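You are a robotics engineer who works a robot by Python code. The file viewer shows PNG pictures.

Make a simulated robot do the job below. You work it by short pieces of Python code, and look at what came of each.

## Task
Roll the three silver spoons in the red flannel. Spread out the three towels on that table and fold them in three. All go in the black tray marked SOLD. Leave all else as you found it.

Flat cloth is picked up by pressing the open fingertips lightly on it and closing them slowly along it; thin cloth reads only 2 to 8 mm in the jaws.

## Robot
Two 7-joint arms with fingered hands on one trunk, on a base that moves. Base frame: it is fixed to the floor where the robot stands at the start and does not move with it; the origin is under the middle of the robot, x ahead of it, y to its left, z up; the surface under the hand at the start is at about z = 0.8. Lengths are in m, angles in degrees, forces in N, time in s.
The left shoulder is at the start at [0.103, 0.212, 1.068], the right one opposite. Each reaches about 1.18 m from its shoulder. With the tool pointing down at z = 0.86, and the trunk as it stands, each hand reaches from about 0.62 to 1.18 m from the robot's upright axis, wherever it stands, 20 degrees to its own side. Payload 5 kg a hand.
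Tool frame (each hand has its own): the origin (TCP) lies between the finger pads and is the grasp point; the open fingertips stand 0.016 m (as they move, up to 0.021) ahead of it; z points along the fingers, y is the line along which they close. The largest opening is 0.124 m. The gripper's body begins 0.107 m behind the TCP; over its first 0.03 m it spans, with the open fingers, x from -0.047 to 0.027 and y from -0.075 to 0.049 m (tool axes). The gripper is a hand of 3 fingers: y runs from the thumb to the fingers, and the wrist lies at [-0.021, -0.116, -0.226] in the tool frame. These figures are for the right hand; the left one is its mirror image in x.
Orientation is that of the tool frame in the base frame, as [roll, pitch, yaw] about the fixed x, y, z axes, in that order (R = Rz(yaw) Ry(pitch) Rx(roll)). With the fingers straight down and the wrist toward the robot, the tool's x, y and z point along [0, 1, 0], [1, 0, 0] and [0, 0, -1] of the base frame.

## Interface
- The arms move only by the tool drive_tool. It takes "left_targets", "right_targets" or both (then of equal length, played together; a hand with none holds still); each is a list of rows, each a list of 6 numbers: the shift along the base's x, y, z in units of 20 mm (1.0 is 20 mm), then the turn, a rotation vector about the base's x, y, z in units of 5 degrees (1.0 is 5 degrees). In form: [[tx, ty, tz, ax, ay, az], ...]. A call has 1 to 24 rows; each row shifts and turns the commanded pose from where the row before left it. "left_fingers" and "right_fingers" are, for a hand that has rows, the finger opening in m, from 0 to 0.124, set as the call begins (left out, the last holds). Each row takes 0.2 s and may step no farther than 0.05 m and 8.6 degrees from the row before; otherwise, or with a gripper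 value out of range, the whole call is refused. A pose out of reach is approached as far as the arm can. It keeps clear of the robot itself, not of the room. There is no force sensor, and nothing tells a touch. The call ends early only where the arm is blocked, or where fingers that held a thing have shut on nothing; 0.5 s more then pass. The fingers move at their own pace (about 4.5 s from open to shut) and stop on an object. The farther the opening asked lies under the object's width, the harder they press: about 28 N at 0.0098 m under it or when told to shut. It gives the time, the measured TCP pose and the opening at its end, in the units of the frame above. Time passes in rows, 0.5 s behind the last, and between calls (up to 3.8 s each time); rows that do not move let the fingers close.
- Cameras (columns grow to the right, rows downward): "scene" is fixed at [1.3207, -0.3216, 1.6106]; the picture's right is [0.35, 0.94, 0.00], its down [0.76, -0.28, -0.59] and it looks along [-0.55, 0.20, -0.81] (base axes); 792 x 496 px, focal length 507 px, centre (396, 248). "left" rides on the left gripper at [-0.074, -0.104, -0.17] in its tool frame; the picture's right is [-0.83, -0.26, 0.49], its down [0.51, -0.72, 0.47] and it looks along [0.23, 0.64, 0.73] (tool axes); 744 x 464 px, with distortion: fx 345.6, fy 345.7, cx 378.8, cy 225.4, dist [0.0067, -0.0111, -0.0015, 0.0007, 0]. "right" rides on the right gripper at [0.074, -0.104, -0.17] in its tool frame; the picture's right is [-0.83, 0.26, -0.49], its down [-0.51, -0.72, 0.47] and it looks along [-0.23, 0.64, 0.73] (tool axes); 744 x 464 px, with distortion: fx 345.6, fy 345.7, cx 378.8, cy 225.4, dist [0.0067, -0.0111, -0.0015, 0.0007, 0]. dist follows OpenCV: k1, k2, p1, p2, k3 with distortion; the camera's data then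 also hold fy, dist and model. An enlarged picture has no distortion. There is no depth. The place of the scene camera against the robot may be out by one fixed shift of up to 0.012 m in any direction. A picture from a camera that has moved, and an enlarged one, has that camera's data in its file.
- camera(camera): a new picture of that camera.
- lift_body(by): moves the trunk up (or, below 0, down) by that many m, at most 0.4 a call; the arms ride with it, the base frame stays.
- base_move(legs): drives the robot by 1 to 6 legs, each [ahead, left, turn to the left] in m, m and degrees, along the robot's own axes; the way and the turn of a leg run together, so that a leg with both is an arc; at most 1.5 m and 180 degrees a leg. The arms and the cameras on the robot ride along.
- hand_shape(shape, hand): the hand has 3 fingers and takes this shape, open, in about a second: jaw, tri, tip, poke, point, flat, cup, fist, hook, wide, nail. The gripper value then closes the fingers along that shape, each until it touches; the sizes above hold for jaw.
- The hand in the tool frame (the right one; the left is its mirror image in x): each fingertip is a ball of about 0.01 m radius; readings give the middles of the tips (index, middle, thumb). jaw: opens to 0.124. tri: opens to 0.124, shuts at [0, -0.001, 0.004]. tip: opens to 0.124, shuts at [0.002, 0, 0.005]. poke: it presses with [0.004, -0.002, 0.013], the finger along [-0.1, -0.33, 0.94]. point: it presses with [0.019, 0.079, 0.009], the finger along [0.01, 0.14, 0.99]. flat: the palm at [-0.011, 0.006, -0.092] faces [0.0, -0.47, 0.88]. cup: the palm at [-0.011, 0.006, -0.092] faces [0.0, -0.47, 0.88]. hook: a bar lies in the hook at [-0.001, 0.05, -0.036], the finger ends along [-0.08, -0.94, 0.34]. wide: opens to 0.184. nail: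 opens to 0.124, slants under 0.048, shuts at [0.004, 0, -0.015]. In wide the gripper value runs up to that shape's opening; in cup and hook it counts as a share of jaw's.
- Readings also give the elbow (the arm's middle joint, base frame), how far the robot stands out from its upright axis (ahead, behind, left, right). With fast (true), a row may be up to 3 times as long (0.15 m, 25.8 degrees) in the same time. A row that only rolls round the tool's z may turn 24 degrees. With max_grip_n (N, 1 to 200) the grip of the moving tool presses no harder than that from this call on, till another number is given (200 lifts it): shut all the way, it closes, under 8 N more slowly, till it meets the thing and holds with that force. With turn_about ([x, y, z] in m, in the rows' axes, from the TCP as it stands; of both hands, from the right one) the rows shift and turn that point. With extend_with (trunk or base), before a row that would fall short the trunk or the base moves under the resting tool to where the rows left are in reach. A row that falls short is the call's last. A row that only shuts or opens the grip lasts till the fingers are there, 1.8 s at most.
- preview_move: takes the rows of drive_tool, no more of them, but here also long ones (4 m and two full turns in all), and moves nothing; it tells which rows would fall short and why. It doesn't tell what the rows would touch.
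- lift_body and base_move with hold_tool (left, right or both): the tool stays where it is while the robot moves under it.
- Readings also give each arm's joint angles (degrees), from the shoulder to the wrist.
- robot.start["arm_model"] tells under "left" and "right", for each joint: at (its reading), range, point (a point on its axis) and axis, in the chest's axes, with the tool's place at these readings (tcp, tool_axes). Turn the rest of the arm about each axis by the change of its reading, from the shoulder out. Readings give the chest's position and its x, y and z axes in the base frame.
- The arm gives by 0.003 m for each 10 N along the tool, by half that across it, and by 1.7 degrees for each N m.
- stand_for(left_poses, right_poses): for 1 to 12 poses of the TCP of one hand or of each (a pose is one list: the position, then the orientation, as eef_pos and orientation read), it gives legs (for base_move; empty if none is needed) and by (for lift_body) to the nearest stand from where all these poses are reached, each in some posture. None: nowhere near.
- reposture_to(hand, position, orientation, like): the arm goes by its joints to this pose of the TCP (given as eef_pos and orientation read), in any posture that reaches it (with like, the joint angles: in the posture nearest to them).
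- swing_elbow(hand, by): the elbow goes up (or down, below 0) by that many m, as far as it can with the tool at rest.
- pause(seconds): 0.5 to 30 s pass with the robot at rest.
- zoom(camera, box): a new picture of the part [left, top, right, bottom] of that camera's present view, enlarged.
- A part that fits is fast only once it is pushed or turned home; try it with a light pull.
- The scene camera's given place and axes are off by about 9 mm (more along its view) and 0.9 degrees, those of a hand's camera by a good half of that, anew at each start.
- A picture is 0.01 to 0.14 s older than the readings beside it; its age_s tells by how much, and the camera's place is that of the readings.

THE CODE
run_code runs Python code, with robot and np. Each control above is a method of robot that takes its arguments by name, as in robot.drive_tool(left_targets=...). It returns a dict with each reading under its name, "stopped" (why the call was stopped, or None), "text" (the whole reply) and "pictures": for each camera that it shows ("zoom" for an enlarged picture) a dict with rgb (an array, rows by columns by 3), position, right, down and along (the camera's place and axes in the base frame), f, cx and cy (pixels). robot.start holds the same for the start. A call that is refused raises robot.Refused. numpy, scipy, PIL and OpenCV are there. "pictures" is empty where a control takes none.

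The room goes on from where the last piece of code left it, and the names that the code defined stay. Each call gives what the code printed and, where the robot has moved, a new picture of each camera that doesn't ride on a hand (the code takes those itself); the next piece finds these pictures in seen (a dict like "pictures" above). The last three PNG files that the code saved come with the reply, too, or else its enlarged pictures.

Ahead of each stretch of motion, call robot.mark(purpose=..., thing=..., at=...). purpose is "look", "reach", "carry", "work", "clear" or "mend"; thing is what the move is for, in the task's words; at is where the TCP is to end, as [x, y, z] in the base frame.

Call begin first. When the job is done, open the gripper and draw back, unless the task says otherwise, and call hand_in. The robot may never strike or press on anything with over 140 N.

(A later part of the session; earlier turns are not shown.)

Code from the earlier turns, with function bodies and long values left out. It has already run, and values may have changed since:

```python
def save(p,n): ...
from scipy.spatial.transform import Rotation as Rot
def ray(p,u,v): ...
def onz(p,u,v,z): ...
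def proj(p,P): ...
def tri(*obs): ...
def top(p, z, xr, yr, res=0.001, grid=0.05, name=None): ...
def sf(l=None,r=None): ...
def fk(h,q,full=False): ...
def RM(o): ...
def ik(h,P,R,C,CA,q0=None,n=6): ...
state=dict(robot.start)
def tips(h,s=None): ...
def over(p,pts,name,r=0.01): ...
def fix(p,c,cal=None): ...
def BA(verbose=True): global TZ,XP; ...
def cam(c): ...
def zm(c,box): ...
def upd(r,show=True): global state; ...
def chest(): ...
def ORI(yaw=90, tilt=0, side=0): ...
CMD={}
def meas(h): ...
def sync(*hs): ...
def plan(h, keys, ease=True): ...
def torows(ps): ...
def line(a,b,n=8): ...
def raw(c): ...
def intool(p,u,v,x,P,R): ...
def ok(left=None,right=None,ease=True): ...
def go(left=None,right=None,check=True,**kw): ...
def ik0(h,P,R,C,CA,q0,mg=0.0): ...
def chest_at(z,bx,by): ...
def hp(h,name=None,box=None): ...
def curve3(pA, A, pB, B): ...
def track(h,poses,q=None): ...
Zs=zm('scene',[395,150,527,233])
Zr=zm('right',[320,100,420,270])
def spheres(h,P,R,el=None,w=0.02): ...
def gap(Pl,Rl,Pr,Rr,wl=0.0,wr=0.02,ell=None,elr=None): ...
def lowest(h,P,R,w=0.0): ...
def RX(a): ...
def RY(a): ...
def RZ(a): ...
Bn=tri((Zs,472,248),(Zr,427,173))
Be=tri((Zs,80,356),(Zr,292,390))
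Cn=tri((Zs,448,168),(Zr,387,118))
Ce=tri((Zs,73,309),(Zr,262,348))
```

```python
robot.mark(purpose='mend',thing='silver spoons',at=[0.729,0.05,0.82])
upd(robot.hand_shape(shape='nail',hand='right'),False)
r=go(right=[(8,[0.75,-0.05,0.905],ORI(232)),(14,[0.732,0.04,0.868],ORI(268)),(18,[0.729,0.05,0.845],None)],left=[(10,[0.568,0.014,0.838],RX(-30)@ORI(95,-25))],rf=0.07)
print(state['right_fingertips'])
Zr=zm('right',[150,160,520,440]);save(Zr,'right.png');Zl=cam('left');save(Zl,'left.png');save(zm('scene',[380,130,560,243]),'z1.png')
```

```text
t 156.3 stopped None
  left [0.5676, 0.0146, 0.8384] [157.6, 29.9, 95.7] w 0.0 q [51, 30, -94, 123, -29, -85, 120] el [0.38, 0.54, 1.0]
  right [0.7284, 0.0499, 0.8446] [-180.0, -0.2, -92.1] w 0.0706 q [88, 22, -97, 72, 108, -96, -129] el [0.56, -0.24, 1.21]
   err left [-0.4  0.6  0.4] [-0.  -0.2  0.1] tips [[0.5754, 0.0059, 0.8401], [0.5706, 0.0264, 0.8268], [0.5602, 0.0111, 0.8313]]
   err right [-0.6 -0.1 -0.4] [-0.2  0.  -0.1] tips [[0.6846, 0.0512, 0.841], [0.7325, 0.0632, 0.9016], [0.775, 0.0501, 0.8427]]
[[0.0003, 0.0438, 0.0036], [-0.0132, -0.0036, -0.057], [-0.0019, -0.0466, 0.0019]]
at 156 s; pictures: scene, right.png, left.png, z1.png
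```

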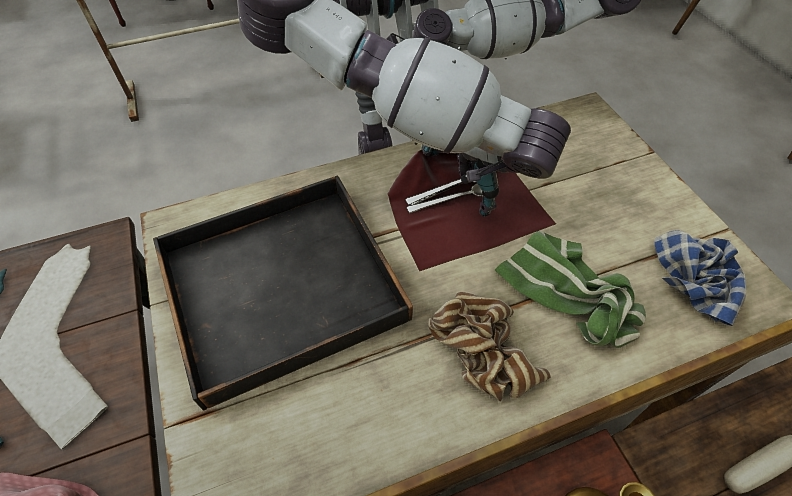

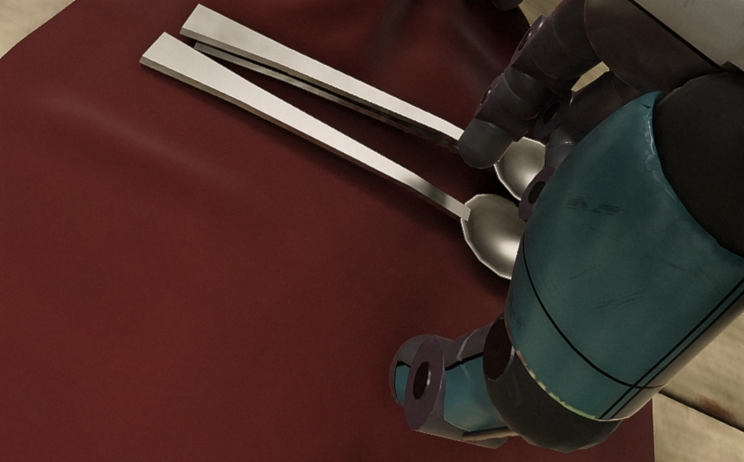

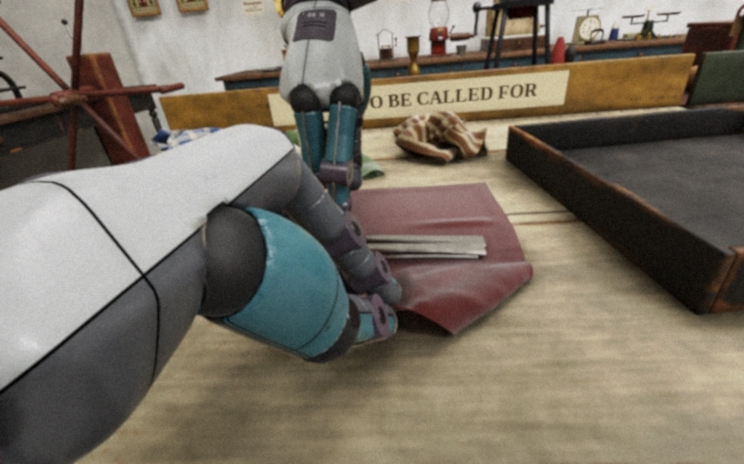

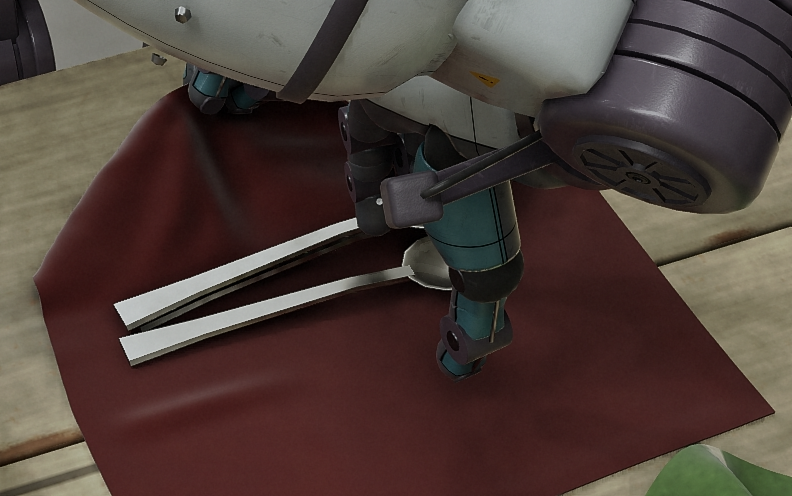

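```python
Zs=zm('scene',[380,130,560,243])
print('B neck',onz(Zr,467,212,0.815),onz(Zs,412,270,0.8135),'B end',onz(Zr,153,46,0.81))
print('B near edge at peak',onz(Zr,420,177,0.817),'A far edge',onz(Zr,430,138,0.814),'C far edge',onz(Zr,430,124,0.825))
print('idx proj',proj(Zr,tips('right')[0]),proj(Zs,tips('right')[0]),proj(Zs,tips('right')[2]))
print('idx tri',tri((Zr,482,143),(Zs,377,213)))
```

```text
B neck [0.69755837 0.06422068 0.815     ] [0.69516983 0.06464781 0.8135    ] B end [ 0.69474598 -0.07727094  0.81      ]
B near edge at peak [0.69444261 0.0380863  0.817     ] A far edge [0.67169797 0.03794369 0.814     ] C far edge [0.67336563 0.03220269 0.825     ]
idx proj [480.92688404 150.00726771] [382.82368247 221.5369335 ] [465.92196354 360.09349716]
idx tri (array([0.7244, 0.025 , 0.8948]), [0.0008, 0.0008])
at 156 s; pictures: 308_zoom.png
```

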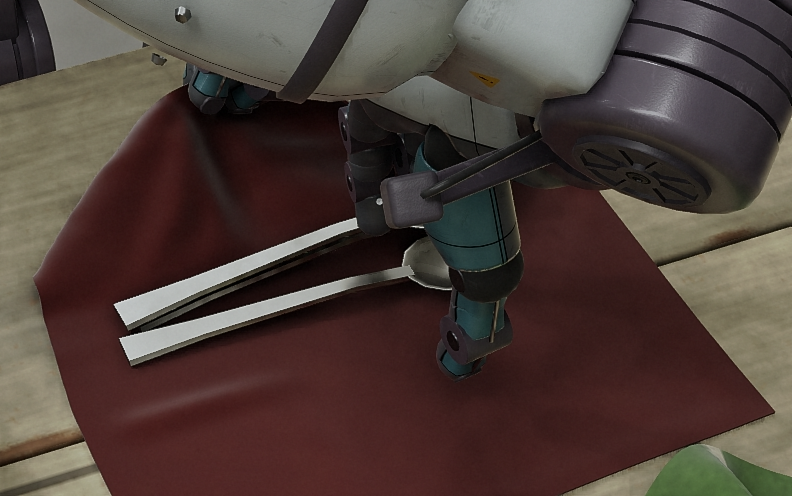

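```python
r=go(right=[(5,[0.729,0.049,0.821],None),(6,[0.7295,0.049,0.821],None),(13,[0.762,0.048,0.821],None)])
save(zm('right',[150,160,520,440]),'right0.png')
r=go(right=[(4,[0.745,0.044,0.826],None),(10,[0.731,0.04,0.816],None),(12,None,None)],rf=0.024)
print(state['right_fingertips'])
Zr=zm('right',[150,160,520,440]);save(Zr,'right.png');Zs=zm('scene',[380,130,560,243]);save(Zs,'z1.png')
```

```text
t 159.3 stopped None
  left [0.5676, 0.0146, 0.8384] [157.6, 29.9, 95.7] w 0.0 q [51, 30, -94, 123, -29, -84, 120] el [0.38, 0.54, 1.0]
  right [0.7623, 0.0476, 0.8211] [-180.0, -0.1, -92.1] w 0.0706 q [87, 18, -97, 62, 107, -97, -134] el [0.57, -0.21, 1.2]
   err right [ 0.3 -0.4  0.1] [-0.1  0.  -0.1] tips [[0.7185, 0.0489, 0.8175], [0.7664, 0.0608, 0.8781], [0.8089, 0.0478, 0.8192]]
t 161.8 stopped None
  left [0.5676, 0.0147, 0.8384] [157.6, 29.9, 95.7] w 0.0 q [51, 30, -94, 123, -29, -84, 120] el [0.38, 0.54, 1.0]
  right [0.7306, 0.0395, 0.8162] [-180.0, -0.1, -92.1] w 0.0253 q [86, 22, -98, 69, 107, -94, -131] el [0.56, -0.24, 1.2]
   err right [-0.4 -0.5  0.2] [-0.1  0.  -0.1] tips [[0.7085, 0.0355, 0.8317], [0.7347, 0.0527, 0.8732], [0.7534, 0.0362, 0.8317]]
[[0.0048, 0.0219, -0.0155], [-0.0132, -0.0036, -0.057], [0.0025, -0.0229, -0.0155]]
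at 162 s; pictures: scene, right0.png, right.png, z1.png
```

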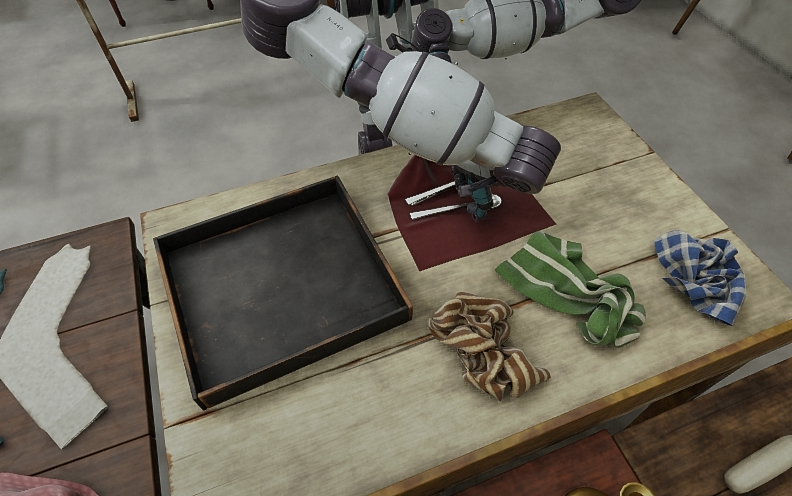

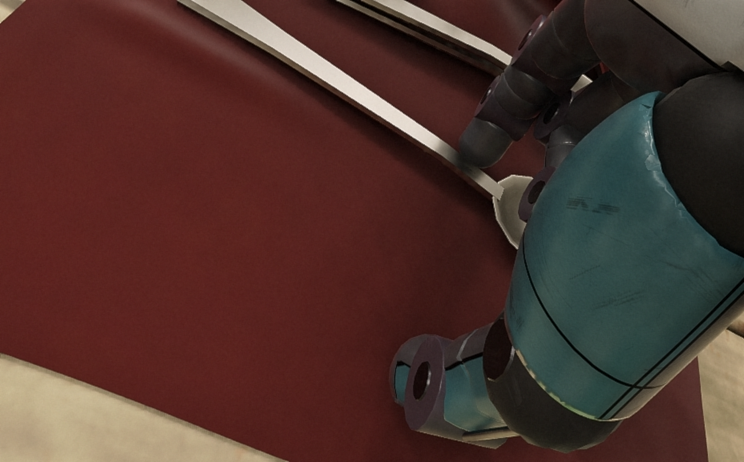

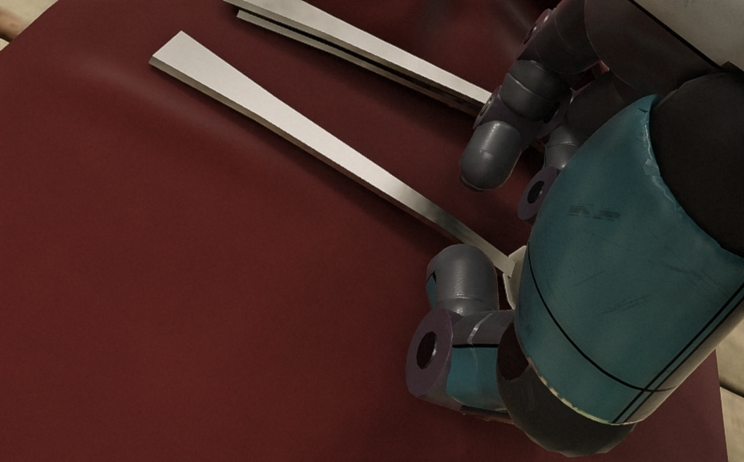

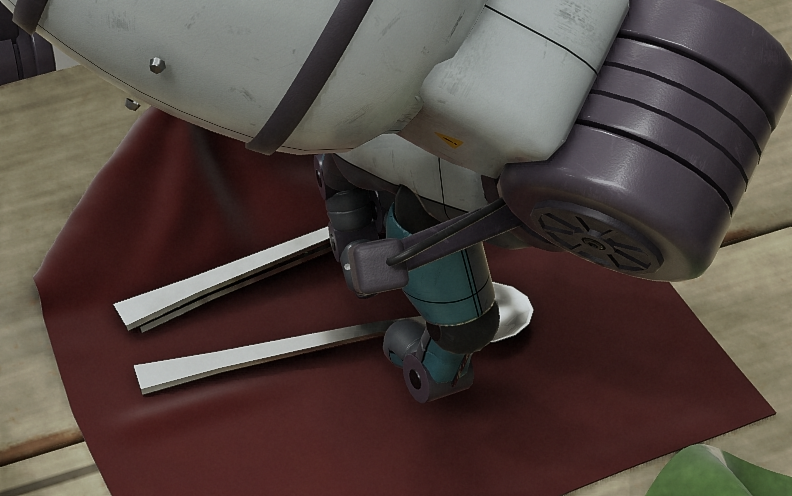

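```python
n_=onz(Zr,514,267,0.815);e_=onz(Zr,168,45,0.81);print(n_,e_)
d=(n_-e_);d[2]=0;d/=np.linalg.norm(d);ang=np.degrees(np.arctan2(d[1],d[0]));g=n_-d*0.027;print(ang,g)
Rg=ORI(ang+180);Pg=g-Rg@np.array([0.0037,-0.0005,0]);Pg[2]=0.8005;print(Pg)
r=go(right=[(2,Pg+[0,0,0.011],Rg),(6,Pg,Rg)])
print(state['right_fingertips']);save(zm('right',[250,200,500,400]),'right.png')
```

```text
[0.7288003  0.06423818 0.815     ] [ 0.71150838 -0.07763701  0.81      ]
83.05099278961973 [0.72553368 0.03743651 0.815     ]
[0.725485   0.04116983 0.8005    ]
t 163.4 stopped None
  left [0.5676, 0.0146, 0.8383] [157.6, 29.9, 95.7] w 0.0 q [51, 30, -94, 123, -29, -85, 120] el [0.38, 0.54, 0.99]
  right [0.7252, 0.0405, 0.8007] [-179.9, -0.2, -96.7] w 0.0255 q [85, 22, -98, 69, 108, -91, -128] el [0.55, -0.24, 1.19]
   err right [-0.3 -0.7  0.2] [-0.2 -0.1  0.2] tips [[0.7029, 0.0383, 0.8162], [0.7302, 0.0534, 0.8577], [0.7476, 0.0354, 0.8162]]
[[0.0048, 0.0219, -0.0155], [-0.0132, -0.0036, -0.057], [0.0025, -0.0229, -0.0155]]
at 163 s; pictures: scene, right.png
```

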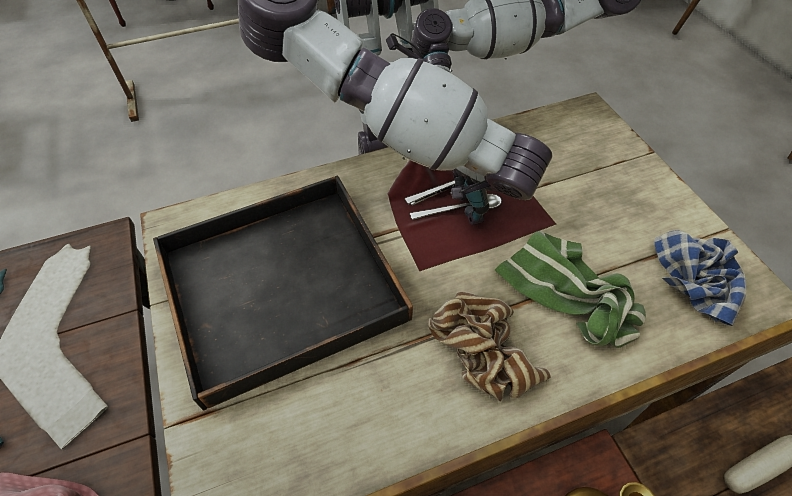

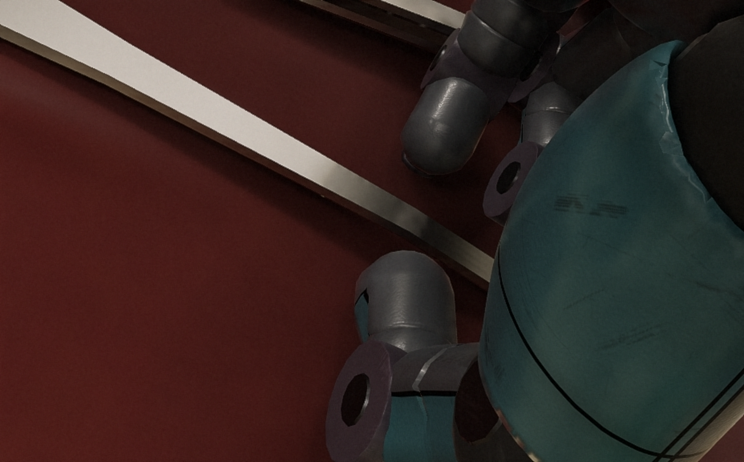

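```python
r=go(right=[(2,Pg+[0.001,0,-0.001],None),(12,None,None)],rf=0.0,max_grip_n=5)
print(state['right_fingertips'])
r=go(right=[(6,Pg+[0.004,0,0.04],None)],ease=False)
print(state['right_fingertips'],state['left_fingertips'])
Zr=zm('right',[120,140,520,440]);save(Zr,'right.png');Zs=zm('scene',[380,130,560,243]);save(Zs,'z1.png');Zl=zm('left',[250,100,560,340]);save(Zl,'left.png')
```

```text
t 166.9 stopped None
  left [0.5676, 0.0146, 0.8384] [157.6, 29.9, 95.7] w 0.0 q [51, 30, -94, 123, -29, -85, 120] el [0.38, 0.54, 1.0]
  right [0.7262, 0.04, 0.8002] [-180.0, -0.2, -96.8] w 0.002 q [85, 22, -98, 69, 108, -92, -128] el [0.55, -0.25, 1.19]
   err right [-0.3 -1.2  0.7] [-0.2  0.   0.1] tips [[0.7164, 0.0344, 0.8141], [0.7316, 0.0522, 0.8688], [0.7409, 0.0353, 0.8173]]
[[0.0068, 0.0091, -0.0139], [-0.0125, -0.0039, -0.0686], [0.003, -0.0152, -0.0171]]
t 168.6 stopped None
  left [0.5675, 0.0146, 0.8383] [157.6, 29.9, 95.7] w 0.0 q [51, 30, -94, 123, -29, -85, 120] el [0.38, 0.54, 1.0]
  right [0.7287, 0.0404, 0.8399] [-180.0, -0.2, -96.8] w 0.0013 q [87, 24, -96, 72, 109, -94, -126] el [0.56, -0.25, 1.2]
   err right [-0.8 -0.8 -0.6] [-0.2  0.   0.1] tips [[0.7202, 0.0348, 0.8546], [0.7341, 0.0526, 0.9085], [0.7422, 0.0362, 0.8566]]
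[[0.0066, 0.0078, -0.0147], [-0.0125, -0.0039, -0.0686], [0.0026, -0.0139, -0.0167]] [[-0.0084, 0.005, 0.0055], [0.0157, 0.0022, 0.0056], [0.0011, -0.01, 0.004]]
at 169 s; pictures: scene, right.png, z1.png, left.png
```

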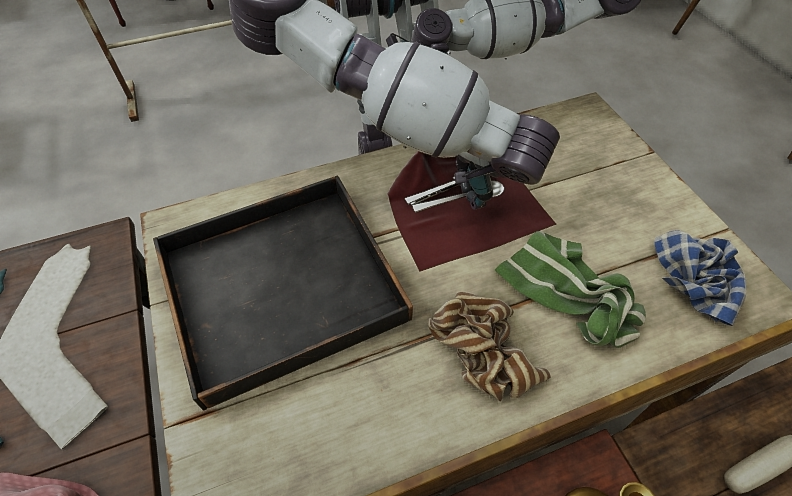

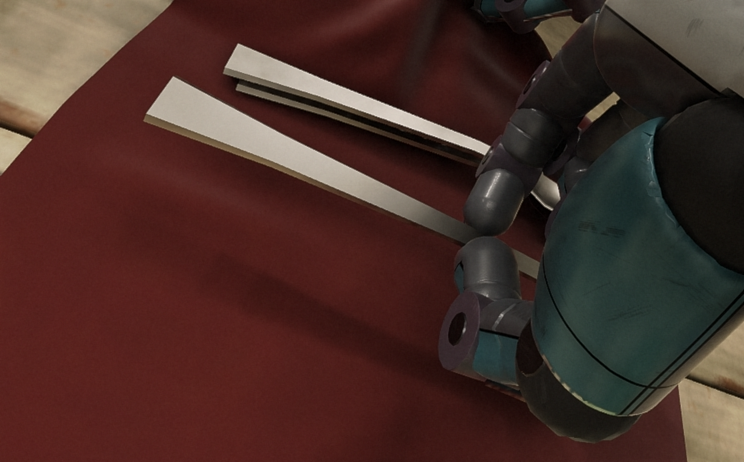

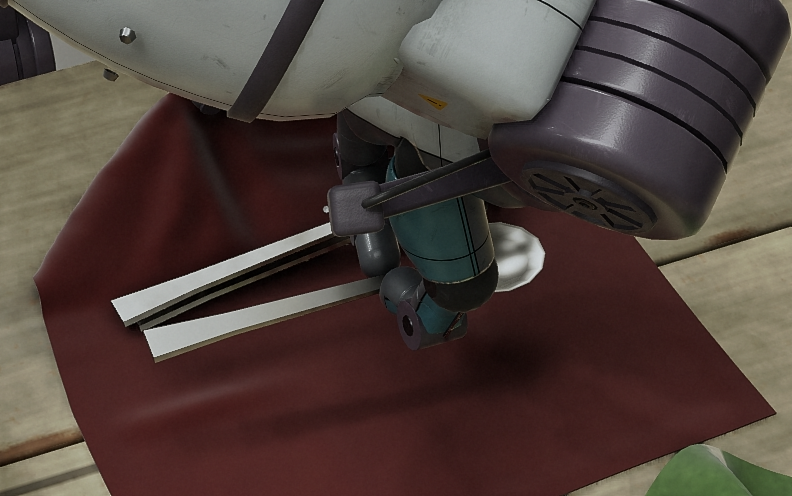

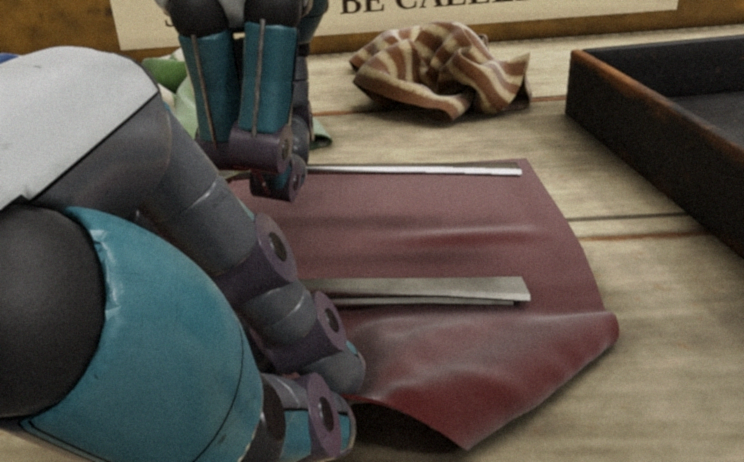

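```python
P,R=meas('right')
en=tri((Zr,160,96),(Zs,148,343),(Zl,521,170));print(en)
en_t=R.T@(en[0]-P); pin=np.array([0.0046,-0.003,-0.0125]); d=en_t-pin; print(en_t,np.degrees(np.arctan2(d[1],d[0])))
print('C end',tri((Zr,230,57),(Zs,118,309),(Zl,526,284)))
da=np.degrees(np.arctan2(d[1],d[0]))   # base angle of handle = yaw - da
yawp=91+da; print(yawp)
robot.mark(purpose='carry',thing='silver spoons',at=[0.668,-0.004,0.82])
r=go(right=[(4,[0.748,0.03,0.858],ORI(240)),(14,[0.76,0.01,0.865],ORI(172))],ease=False,show=False)
r=go(right=[(10,[0.725,0.0,0.862],ORI(yawp+12,8)),(15,[0.672,-0.004,0.848],ORI(yawp,15)),(17,[0.668,-0.004,0.84],None)])
print(state['right_fingertips'])
Zr=zm('right',[120,140,620,460]);save(Zr,'right.png');Zs=zm('scene',[380,130,560,243]);save(Zs,'z1.png');Zl=zm('left',[250,100,560,340]);save(Zl,'left.png')
```

```text
(array([ 0.7203, -0.0797,  0.8441]), [0.0015, 0.0016, 0.0006])
[ 0.12026368 -0.00587941 -0.00378022] -1.4260635901905045
C end (array([ 0.6696, -0.0741,  0.8096]), [0.0021, 0.0021, 0.0003])
89.57393640980949
Traceback (most recent call last):
  File "code75", line 10, in <module>
    r=go(right=[(10,[0.725,0.0,0.862],ORI(yawp+12,8)),(15,[0.672,-0.004,0.848],ORI(yawp,15)),(17,[0.668,-0.004,0.84],None)])
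  File "code34", line 15, in go
    r=_go(left=left,right=right,**kw)
  File "code12", line 30, in go
    else: assert ms<=0.05*lim and mr<=8.6*lim,(h,ms,mr)
                 ^^^^^^^^^^^^^^^^^^^^^^^^^^^^
AssertionError: ('right', np.float64(0.014016624843377953), np.float64(8.819942091646634))
at 173 s; pictures: scene
```

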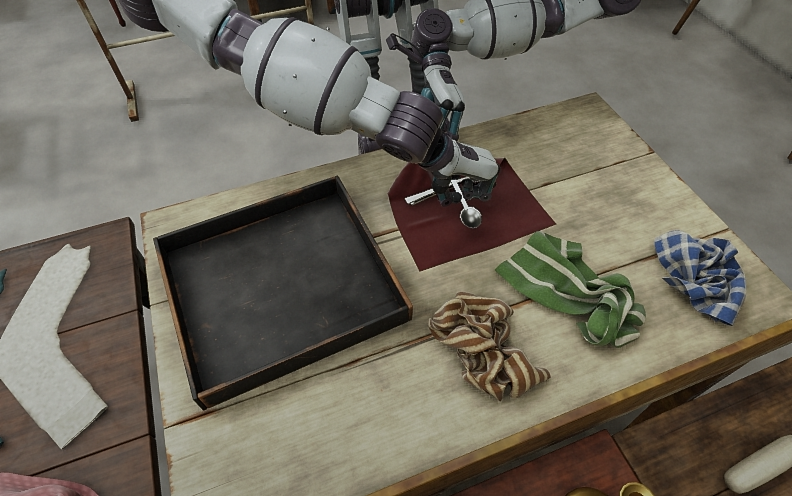

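```python
_go2=go
def go(left=None,right=None,**kw):
    lim=3 if kw.get('fast') else 1
    for it in range(12):
        worst=0
        for h,k in (('left',left),('right',right)):
            if k:
                a=np.array(torows(plan(h,k,kw.get('ease',True))))
                worst=max(worst,np.linalg.norm(a[:,:3],axis=1).max()*0.02/0.0495/lim,np.linalg.norm(a[:,3:],axis=1).max()*5/8.5/lim)
        if worst<=1: break
        f=max(worst,1.04)
        left=left and [(int(np.ceil(n*f)),P,R) for n,P,R in left]; right=right and [(int(np.ceil(n*f)),P,R) for n,P,R in right]
    return _go2(left=left,right=right,**kw)
r=go(right=[(11,[0.725,0.0,0.862],ORI(yawp+12,8)),(16,[0.672,-0.004,0.848],ORI(yawp,15)),(18,[0.668,-0.004,0.84],None)])
print(state['right_fingertips'])
Zr=zm('right',[20,100,620,460]);save(Zr,'right.png');Zs=zm('scene',[380,130,560,243]);save(Zs,'z1.png');Zl=zm('left',[250,100,560,340]);save(Zl,'left.png')
```

```text
t 176.8 stopped None
  left [0.5676, 0.0146, 0.8385] [157.6, 29.9, 95.7] w 0.0 q [51, 30, -94, 123, -29, -84, 120] el [0.38, 0.54, 1.0]
  right [0.6677, -0.0043, 0.8401] [-164.7, -0.1, 89.5] w 0.0013 q [81, 47, -94, 115, 44, -72, 78] el [0.45, -0.42, 1.2]
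   err right [-0.3 -0.3  0.1] [ 0.1  0.3 -0.1] tips [[0.6787, 0.0021, 0.8514], [0.6819, -0.017, 0.9073], [0.6587, -0.0017, 0.8599]]
[[0.0065, 0.0076, -0.0138], [-0.0125, -0.0039, -0.0686], [0.0026, -0.0139, -0.0167]]
at 177 s; pictures: scene, right.png, z1.png, left.png
```

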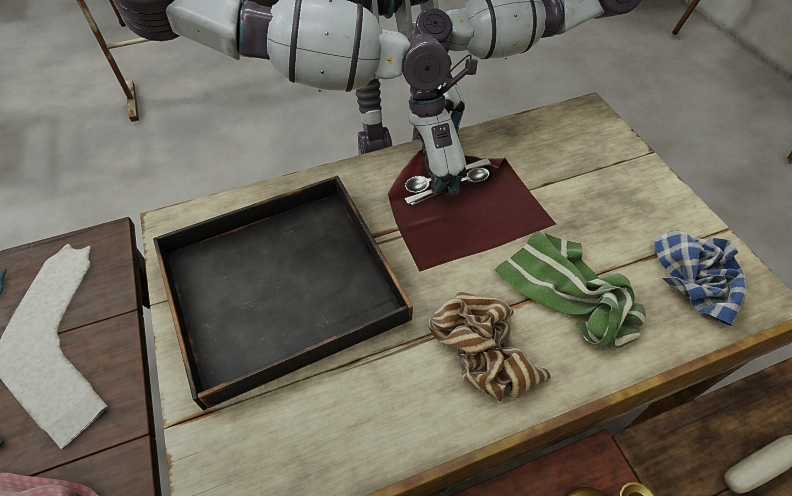

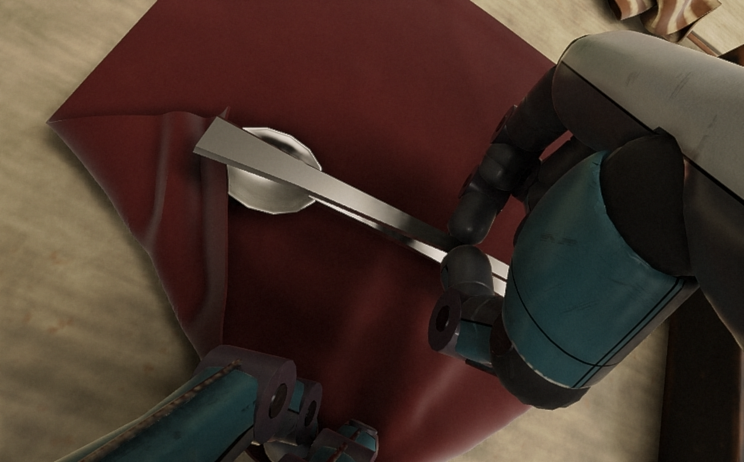

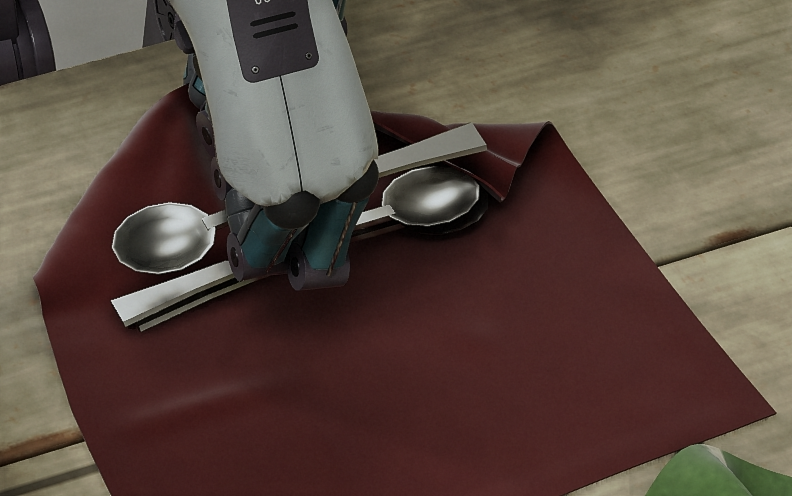

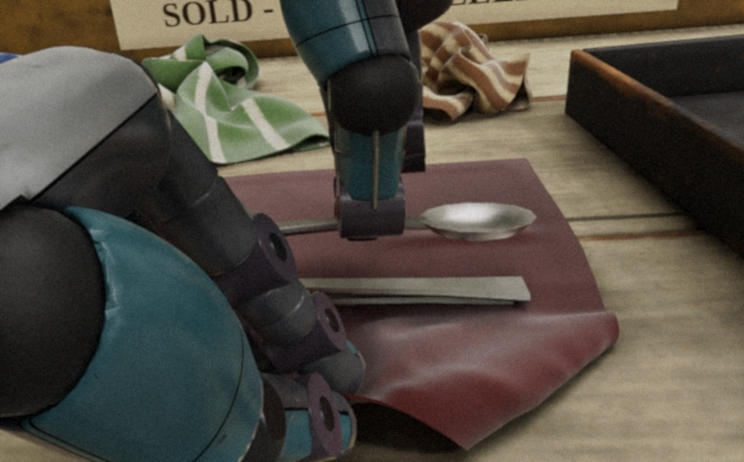

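```python
print('B end',tri((Zr,207,132),(Zs,479,135)))
print('B tip',tri((Zs,112,240),(Zl,536,217)),'B neck',tri((Zs,206,221),(Zl,421,216)))
print('C neck',tri((Zr,310,188),(Zs,392,210)),'C end',onz(Zs,118,309,0.812),'A end',onz(Zs,140,324,0.808))
```

```text
B end (array([0.6584, 0.1129, 0.8519]), [0.0012, 0.0012])
B tip (array([ 0.6588, -0.0732,  0.8487]), [0.0003, 0.0003]) B neck (array([ 0.6627, -0.0276,  0.8488]), [0.0012, 0.0012])
C neck (array([0.6646, 0.0693, 0.8226]), [0.0019, 0.0019]) C end [ 0.66887172 -0.07404792  0.812     ] A end [ 0.67787079 -0.06636881  0.808     ]
at 177 s; pictures: none, as the robot has not moved
```

```python
r=go(right=[(3,[0.6725,-0.004,0.83],ORI(yawp+1,15)),(7,[0.6725,-0.004,0.818],None)])
robot.mark(purpose='clear',thing='silver spoons',at=[0.66,-0.13,0.90])
r=go(right=[(8,None,None)],rf=0.02,show=False); print(state['right_grip_width'])
r=go(right=[(4,[0.678,-0.008,0.86],None),(11,[0.68,-0.15,0.91],ORI(110,5))])
Zr=zm('right',[0,60,520,460]);save(Zr,'right.png');Zs=zm('scene',[370,120,560,240]);save(Zs,'z1.png');Zl=zm('left',[250,100,600,360]);save(Zl,'left.png')
```

```text
t 179.9 stopped None
  left [0.5676, 0.0146, 0.8384] [157.6, 29.9, 95.7] w 0.0 q [51, 30, -94, 123, -29, -85, 120] el [0.38, 0.54, 1.0]
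  right [0.6723, -0.0047, 0.8176] [-164.7, -0.1, 90.4] w 0.0013 q [80, 46, -96, 112, 43, -69, 77] el [0.45, -0.41, 1.19]
   err right [-0.2 -0.7 -0.4] [ 0.1  0.3 -0.2] tips [[0.6832, 0.0019, 0.8289], [0.6867, -0.0172, 0.8848], [0.6633, -0.0022, 0.8374]]
0.0205
t 185.2 stopped None
  left [0.5674, 0.0145, 0.8385] [157.6, 29.9, 95.7] w 0.0 q [51, 30, -94, 123, -29, -85, 120] el [0.38, 0.54, 1.0]
  right [0.6791, -0.1511, 0.9102] [-175.0, -0.3, 110.1] w 0.0205 q [86, 68, -96, 120, 50, -49, 46] el [0.32, -0.53, 1.28]
   err right [-0.9 -1.1  0.2] [0.3 0.1 0.1] tips [[0.697, -0.1394, 0.9222], [0.6845, -0.1631, 0.9675], [0.6601, -0.156, 0.9288]]
at 185 s; pictures: scene, right.png, z1.png, left.png
```

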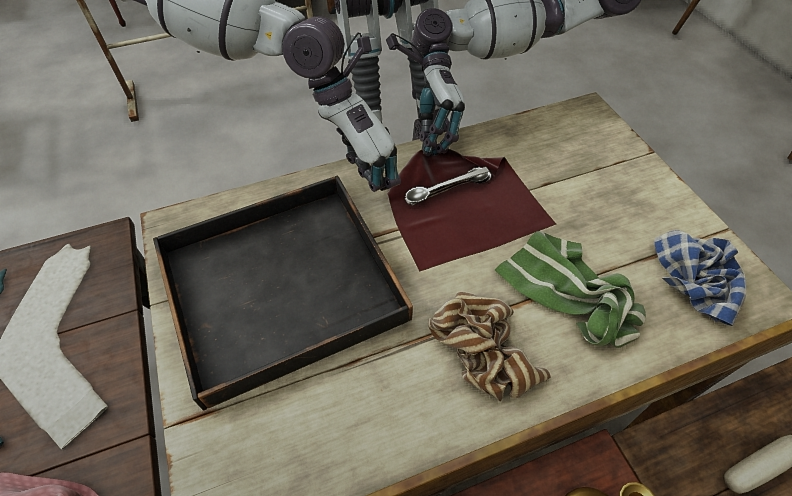

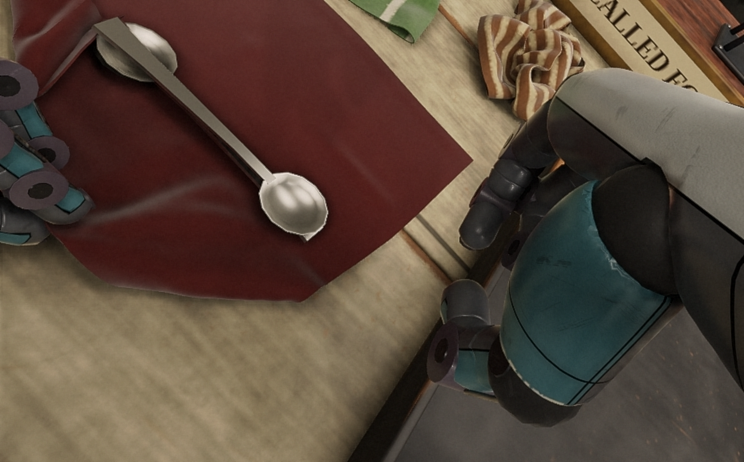

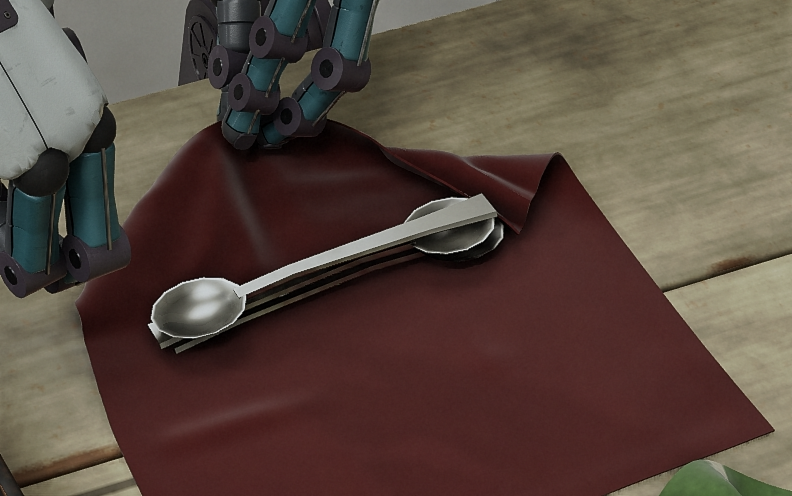

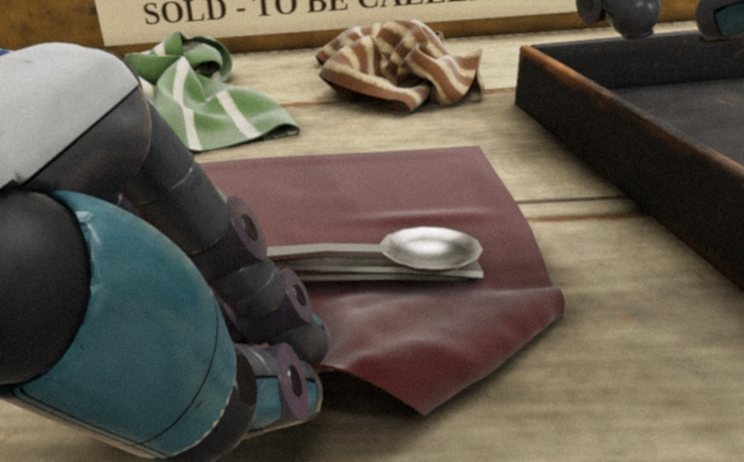

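```python
robot.mark(purpose='work',thing='red flannel',at=[0.615,0.02,0.895])
upd(robot.hand_shape(shape='jaw',hand='right'),False)
r=go(left=[(5,[0.585,0.018,0.872],RX(-28)@ORI(93,-12)),(12,[0.625,0.024,0.893],RX(-25)@ORI(92,5))],right=[(12,[0.64,-0.16,0.915],ORI(110,0))],rf=0.04)
Zr=zm('right',[0,60,520,460]);save(Zr,'right.png');Zs=zm('scene',[370,120,560,240]);save(Zs,'z1.png');Zl=zm('left',[250,160,700,464]);save(Zl,'left.png')
```

```text
t 189.2 stopped None
  left [0.6244, 0.0237, 0.8937] [-174.2, 25.2, 92.5] w 0.0 q [69, 36, -85, 122, 24, -69, 101] el [0.46, 0.58, 1.11]
  right [0.6393, -0.1607, 0.9146] [-179.8, -0.2, 110.0] w 0.0405 q [83, 75, -95, 127, 40, -45, 51] el [0.27, -0.55, 1.28]
   err left [-0.6 -0.3  0.7] [-0.2 -0.1  0.3] tips [[0.6288, 0.0139, 0.8916], [0.6255, 0.0355, 0.8818], [0.6147, 0.0228, 0.8904]]
   err right [-0.7 -0.7 -0.4] [0.1 0.3 0. ] tips [[0.6647, -0.1419, 0.9096], [0.6725, -0.1646, 0.9092], [0.6105, -0.1717, 0.9113]]
at 189 s; pictures: scene, right.png, z1.png, left.png
```

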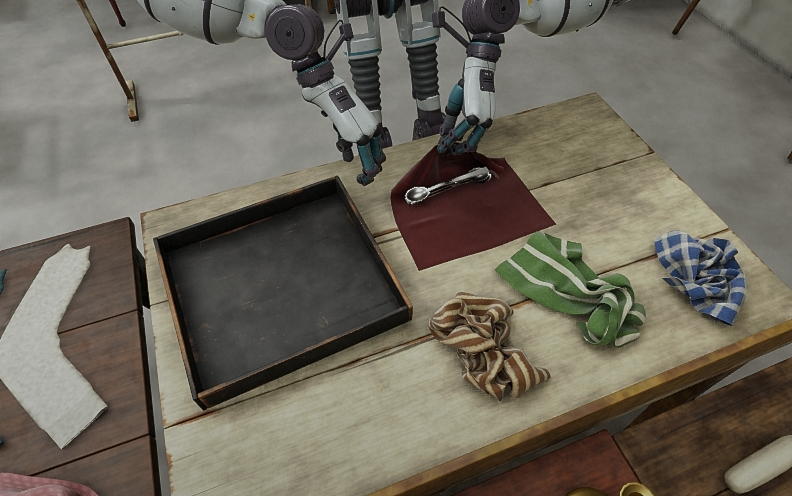

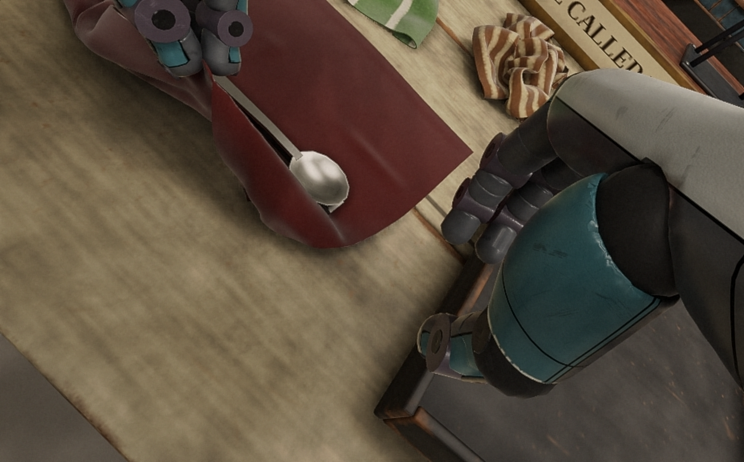

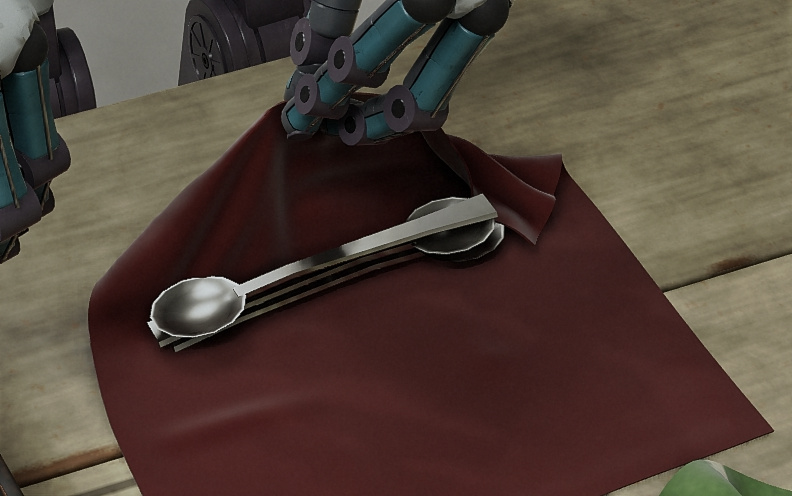

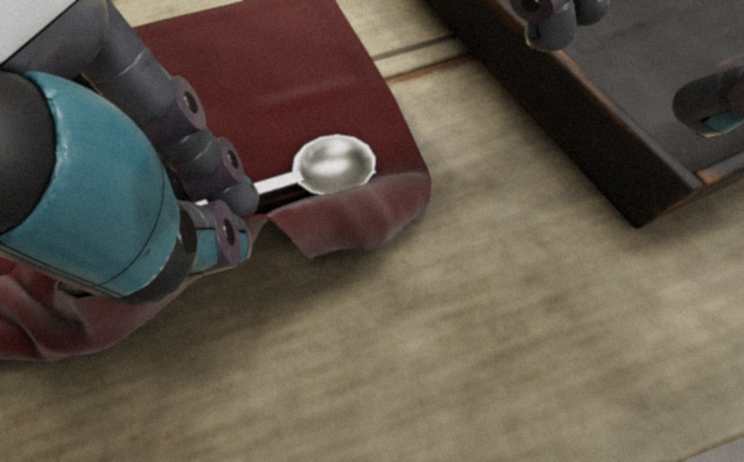

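```python
r=go(left=[(5,[0.668,0.023,0.882],RX(-20)@ORI(92,25)),(11,[0.704,0.022,0.848],RX(-15)@ORI(92,45))],right=[(11,[0.60,-0.175,0.92],ORI(125,0))])
Zr=zm('right',[0,60,520,460]);save(Zr,'right.png');Zs=zm('scene',[370,120,560,240]);save(Zs,'z1.png');Zl=zm('left',[150,160,700,464]);save(Zl,'left.png')
```

```text
t 191.9 stopped None
  left [0.7036, 0.0219, 0.8479] [-134.7, 15.2, 92.2] w 0.0 q [78, 22, -84, 82, 82, -73, 59] el [0.54, 0.47, 1.15]
  right [0.6001, -0.1757, 0.9203] [-179.8, -0.3, 125.1] w 0.0405 q [84, 80, -97, 128, 54, -36, 26] el [0.23, -0.56, 1.3]
   err left [-0.4 -0.1 -0.1] [-0.2 -0.2  0.2] tips [[0.7032, 0.0122, 0.843], [0.7006, 0.0355, 0.8385], [0.6939, 0.0235, 0.8512]]
   err right [ 0.1 -0.7  0.3] [0.1 0.3 0.1] tips [[0.6197, -0.1509, 0.9153], [0.6332, -0.1708, 0.9149], [0.5752, -0.1938, 0.917]]
at 192 s; pictures: scene, right.png, z1.png, left.png
```

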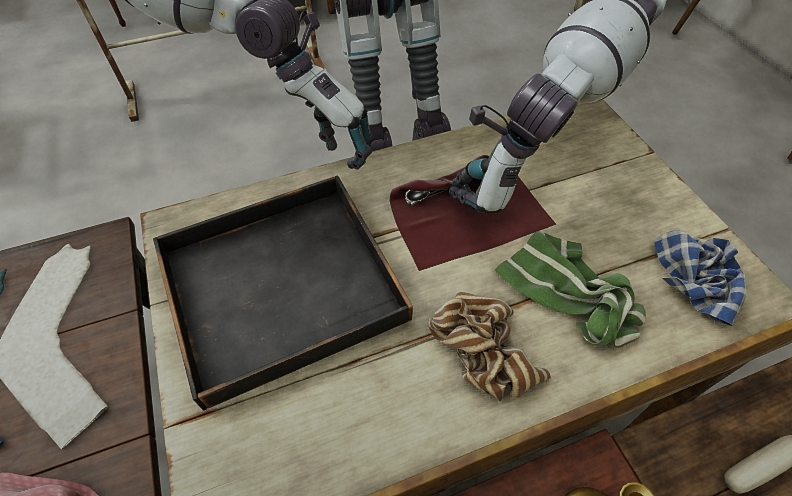

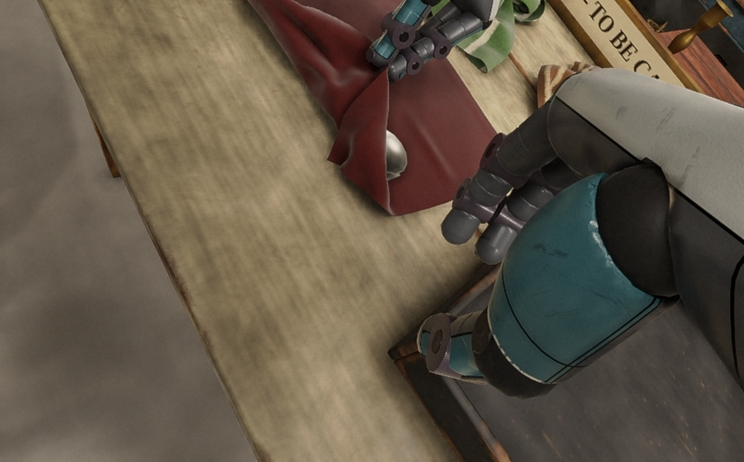

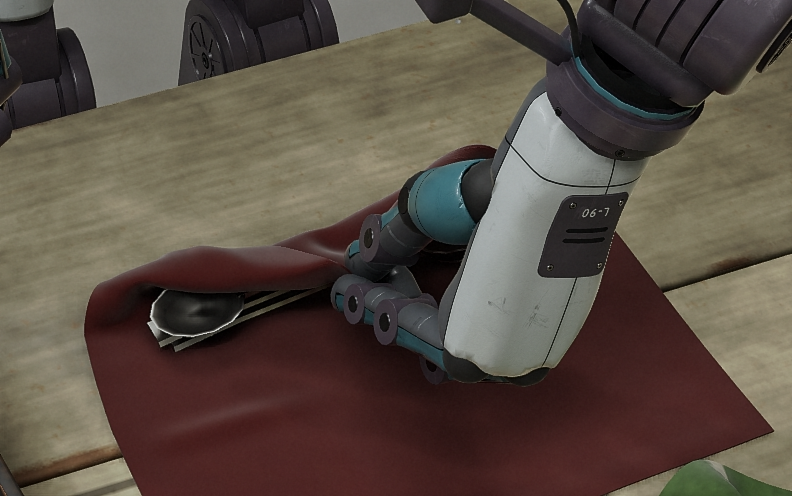

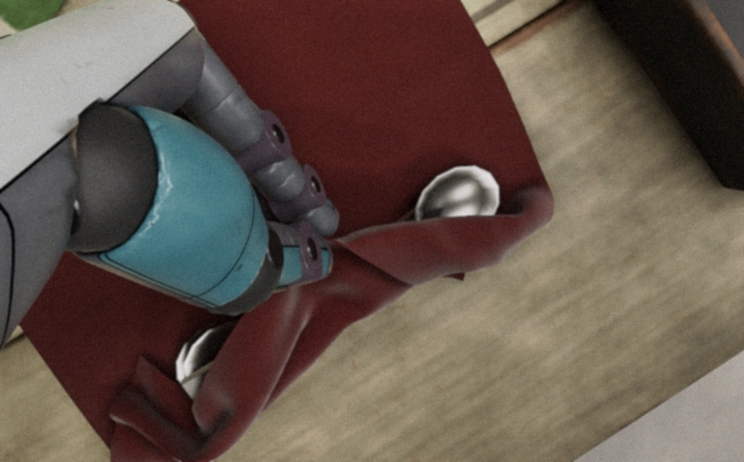

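```python
Zr2=zm('right',[170,90,350,260]);save(Zr2,'right.png');Zl2=zm('left',[370,250,590,400]);save(Zl2,'left.png');Zl3=zm('left',[190,340,400,464]);save(Zl3,'left2.png')
print(tri((Zr,327,160),(Zl,463,280)))
```

```text
(array([ 0.6263, -0.0375,  0.8042]), [0.0001, 0.0001])
at 192 s; pictures: right.png, left.png, left2.png
```

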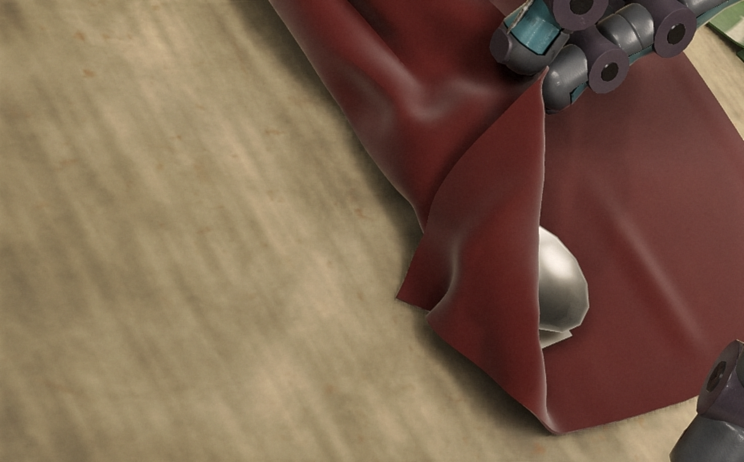

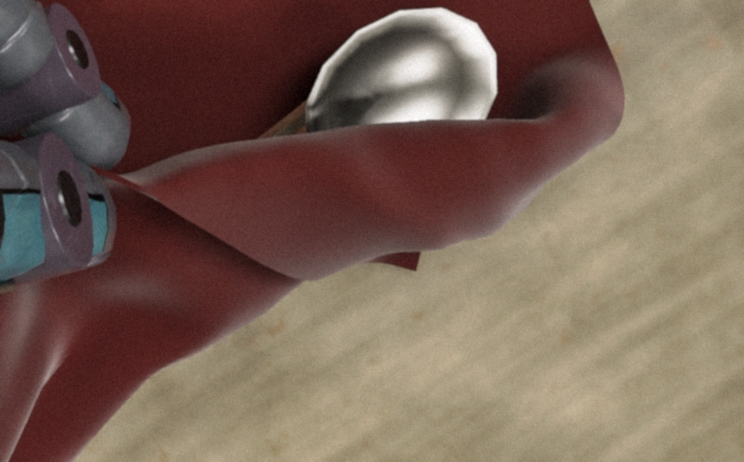

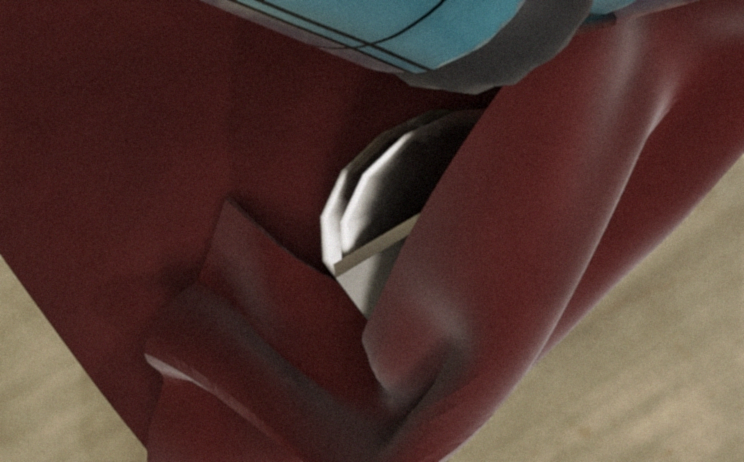

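```python
Pl,Rl=CMD['left']
print(gap(Pl,Rl,[0.619,-0.048,0.819],ORI(188),wr=0.04),gap(Pl,Rl,[0.705,-0.10,0.835],RY(35)@ORI(182),wr=0.0),gap(Pl,Rl,[0.66,-0.09,0.87],RY(20)@ORI(185),wr=0.0))
robot.mark(purpose='reach',thing='red flannel',at=[0.619,-0.048,0.819])
r=go(right=[(8,[0.605,-0.075,0.885],ORI(178)),(12,[0.614,-0.049,0.845],ORI(188)),(16,[0.618,-0.048,0.819],None)])
Zr=zm('right',[200,180,520,420]);save(Zr,'right.png');Zl=zm('left',[370,220,640,420]);save(Zl,'left.png')
```

```text
0.045 0.04 0.038
t 195.5 stopped None
  left [0.7037, 0.022, 0.8483] [-134.8, 15.1, 92.2] w 0.0 q [79, 22, -84, 82, 81, -73, 59] el [0.54, 0.47, 1.15]
  right [0.6173, -0.0489, 0.8196] [-179.9, -0.2, -172.2] w 0.0405 q [84, 56, -101, 106, 105, -44, -64] el [0.4, -0.47, 1.23]
   err right [-0.7 -0.9  0.6] [-0.1  0.2 -0.2] tips [[0.6048, -0.0214, 0.8146], [0.6281, -0.0173, 0.8143], [0.622, -0.0794, 0.8163]]
at 196 s; pictures: scene, right.png, left.png
```

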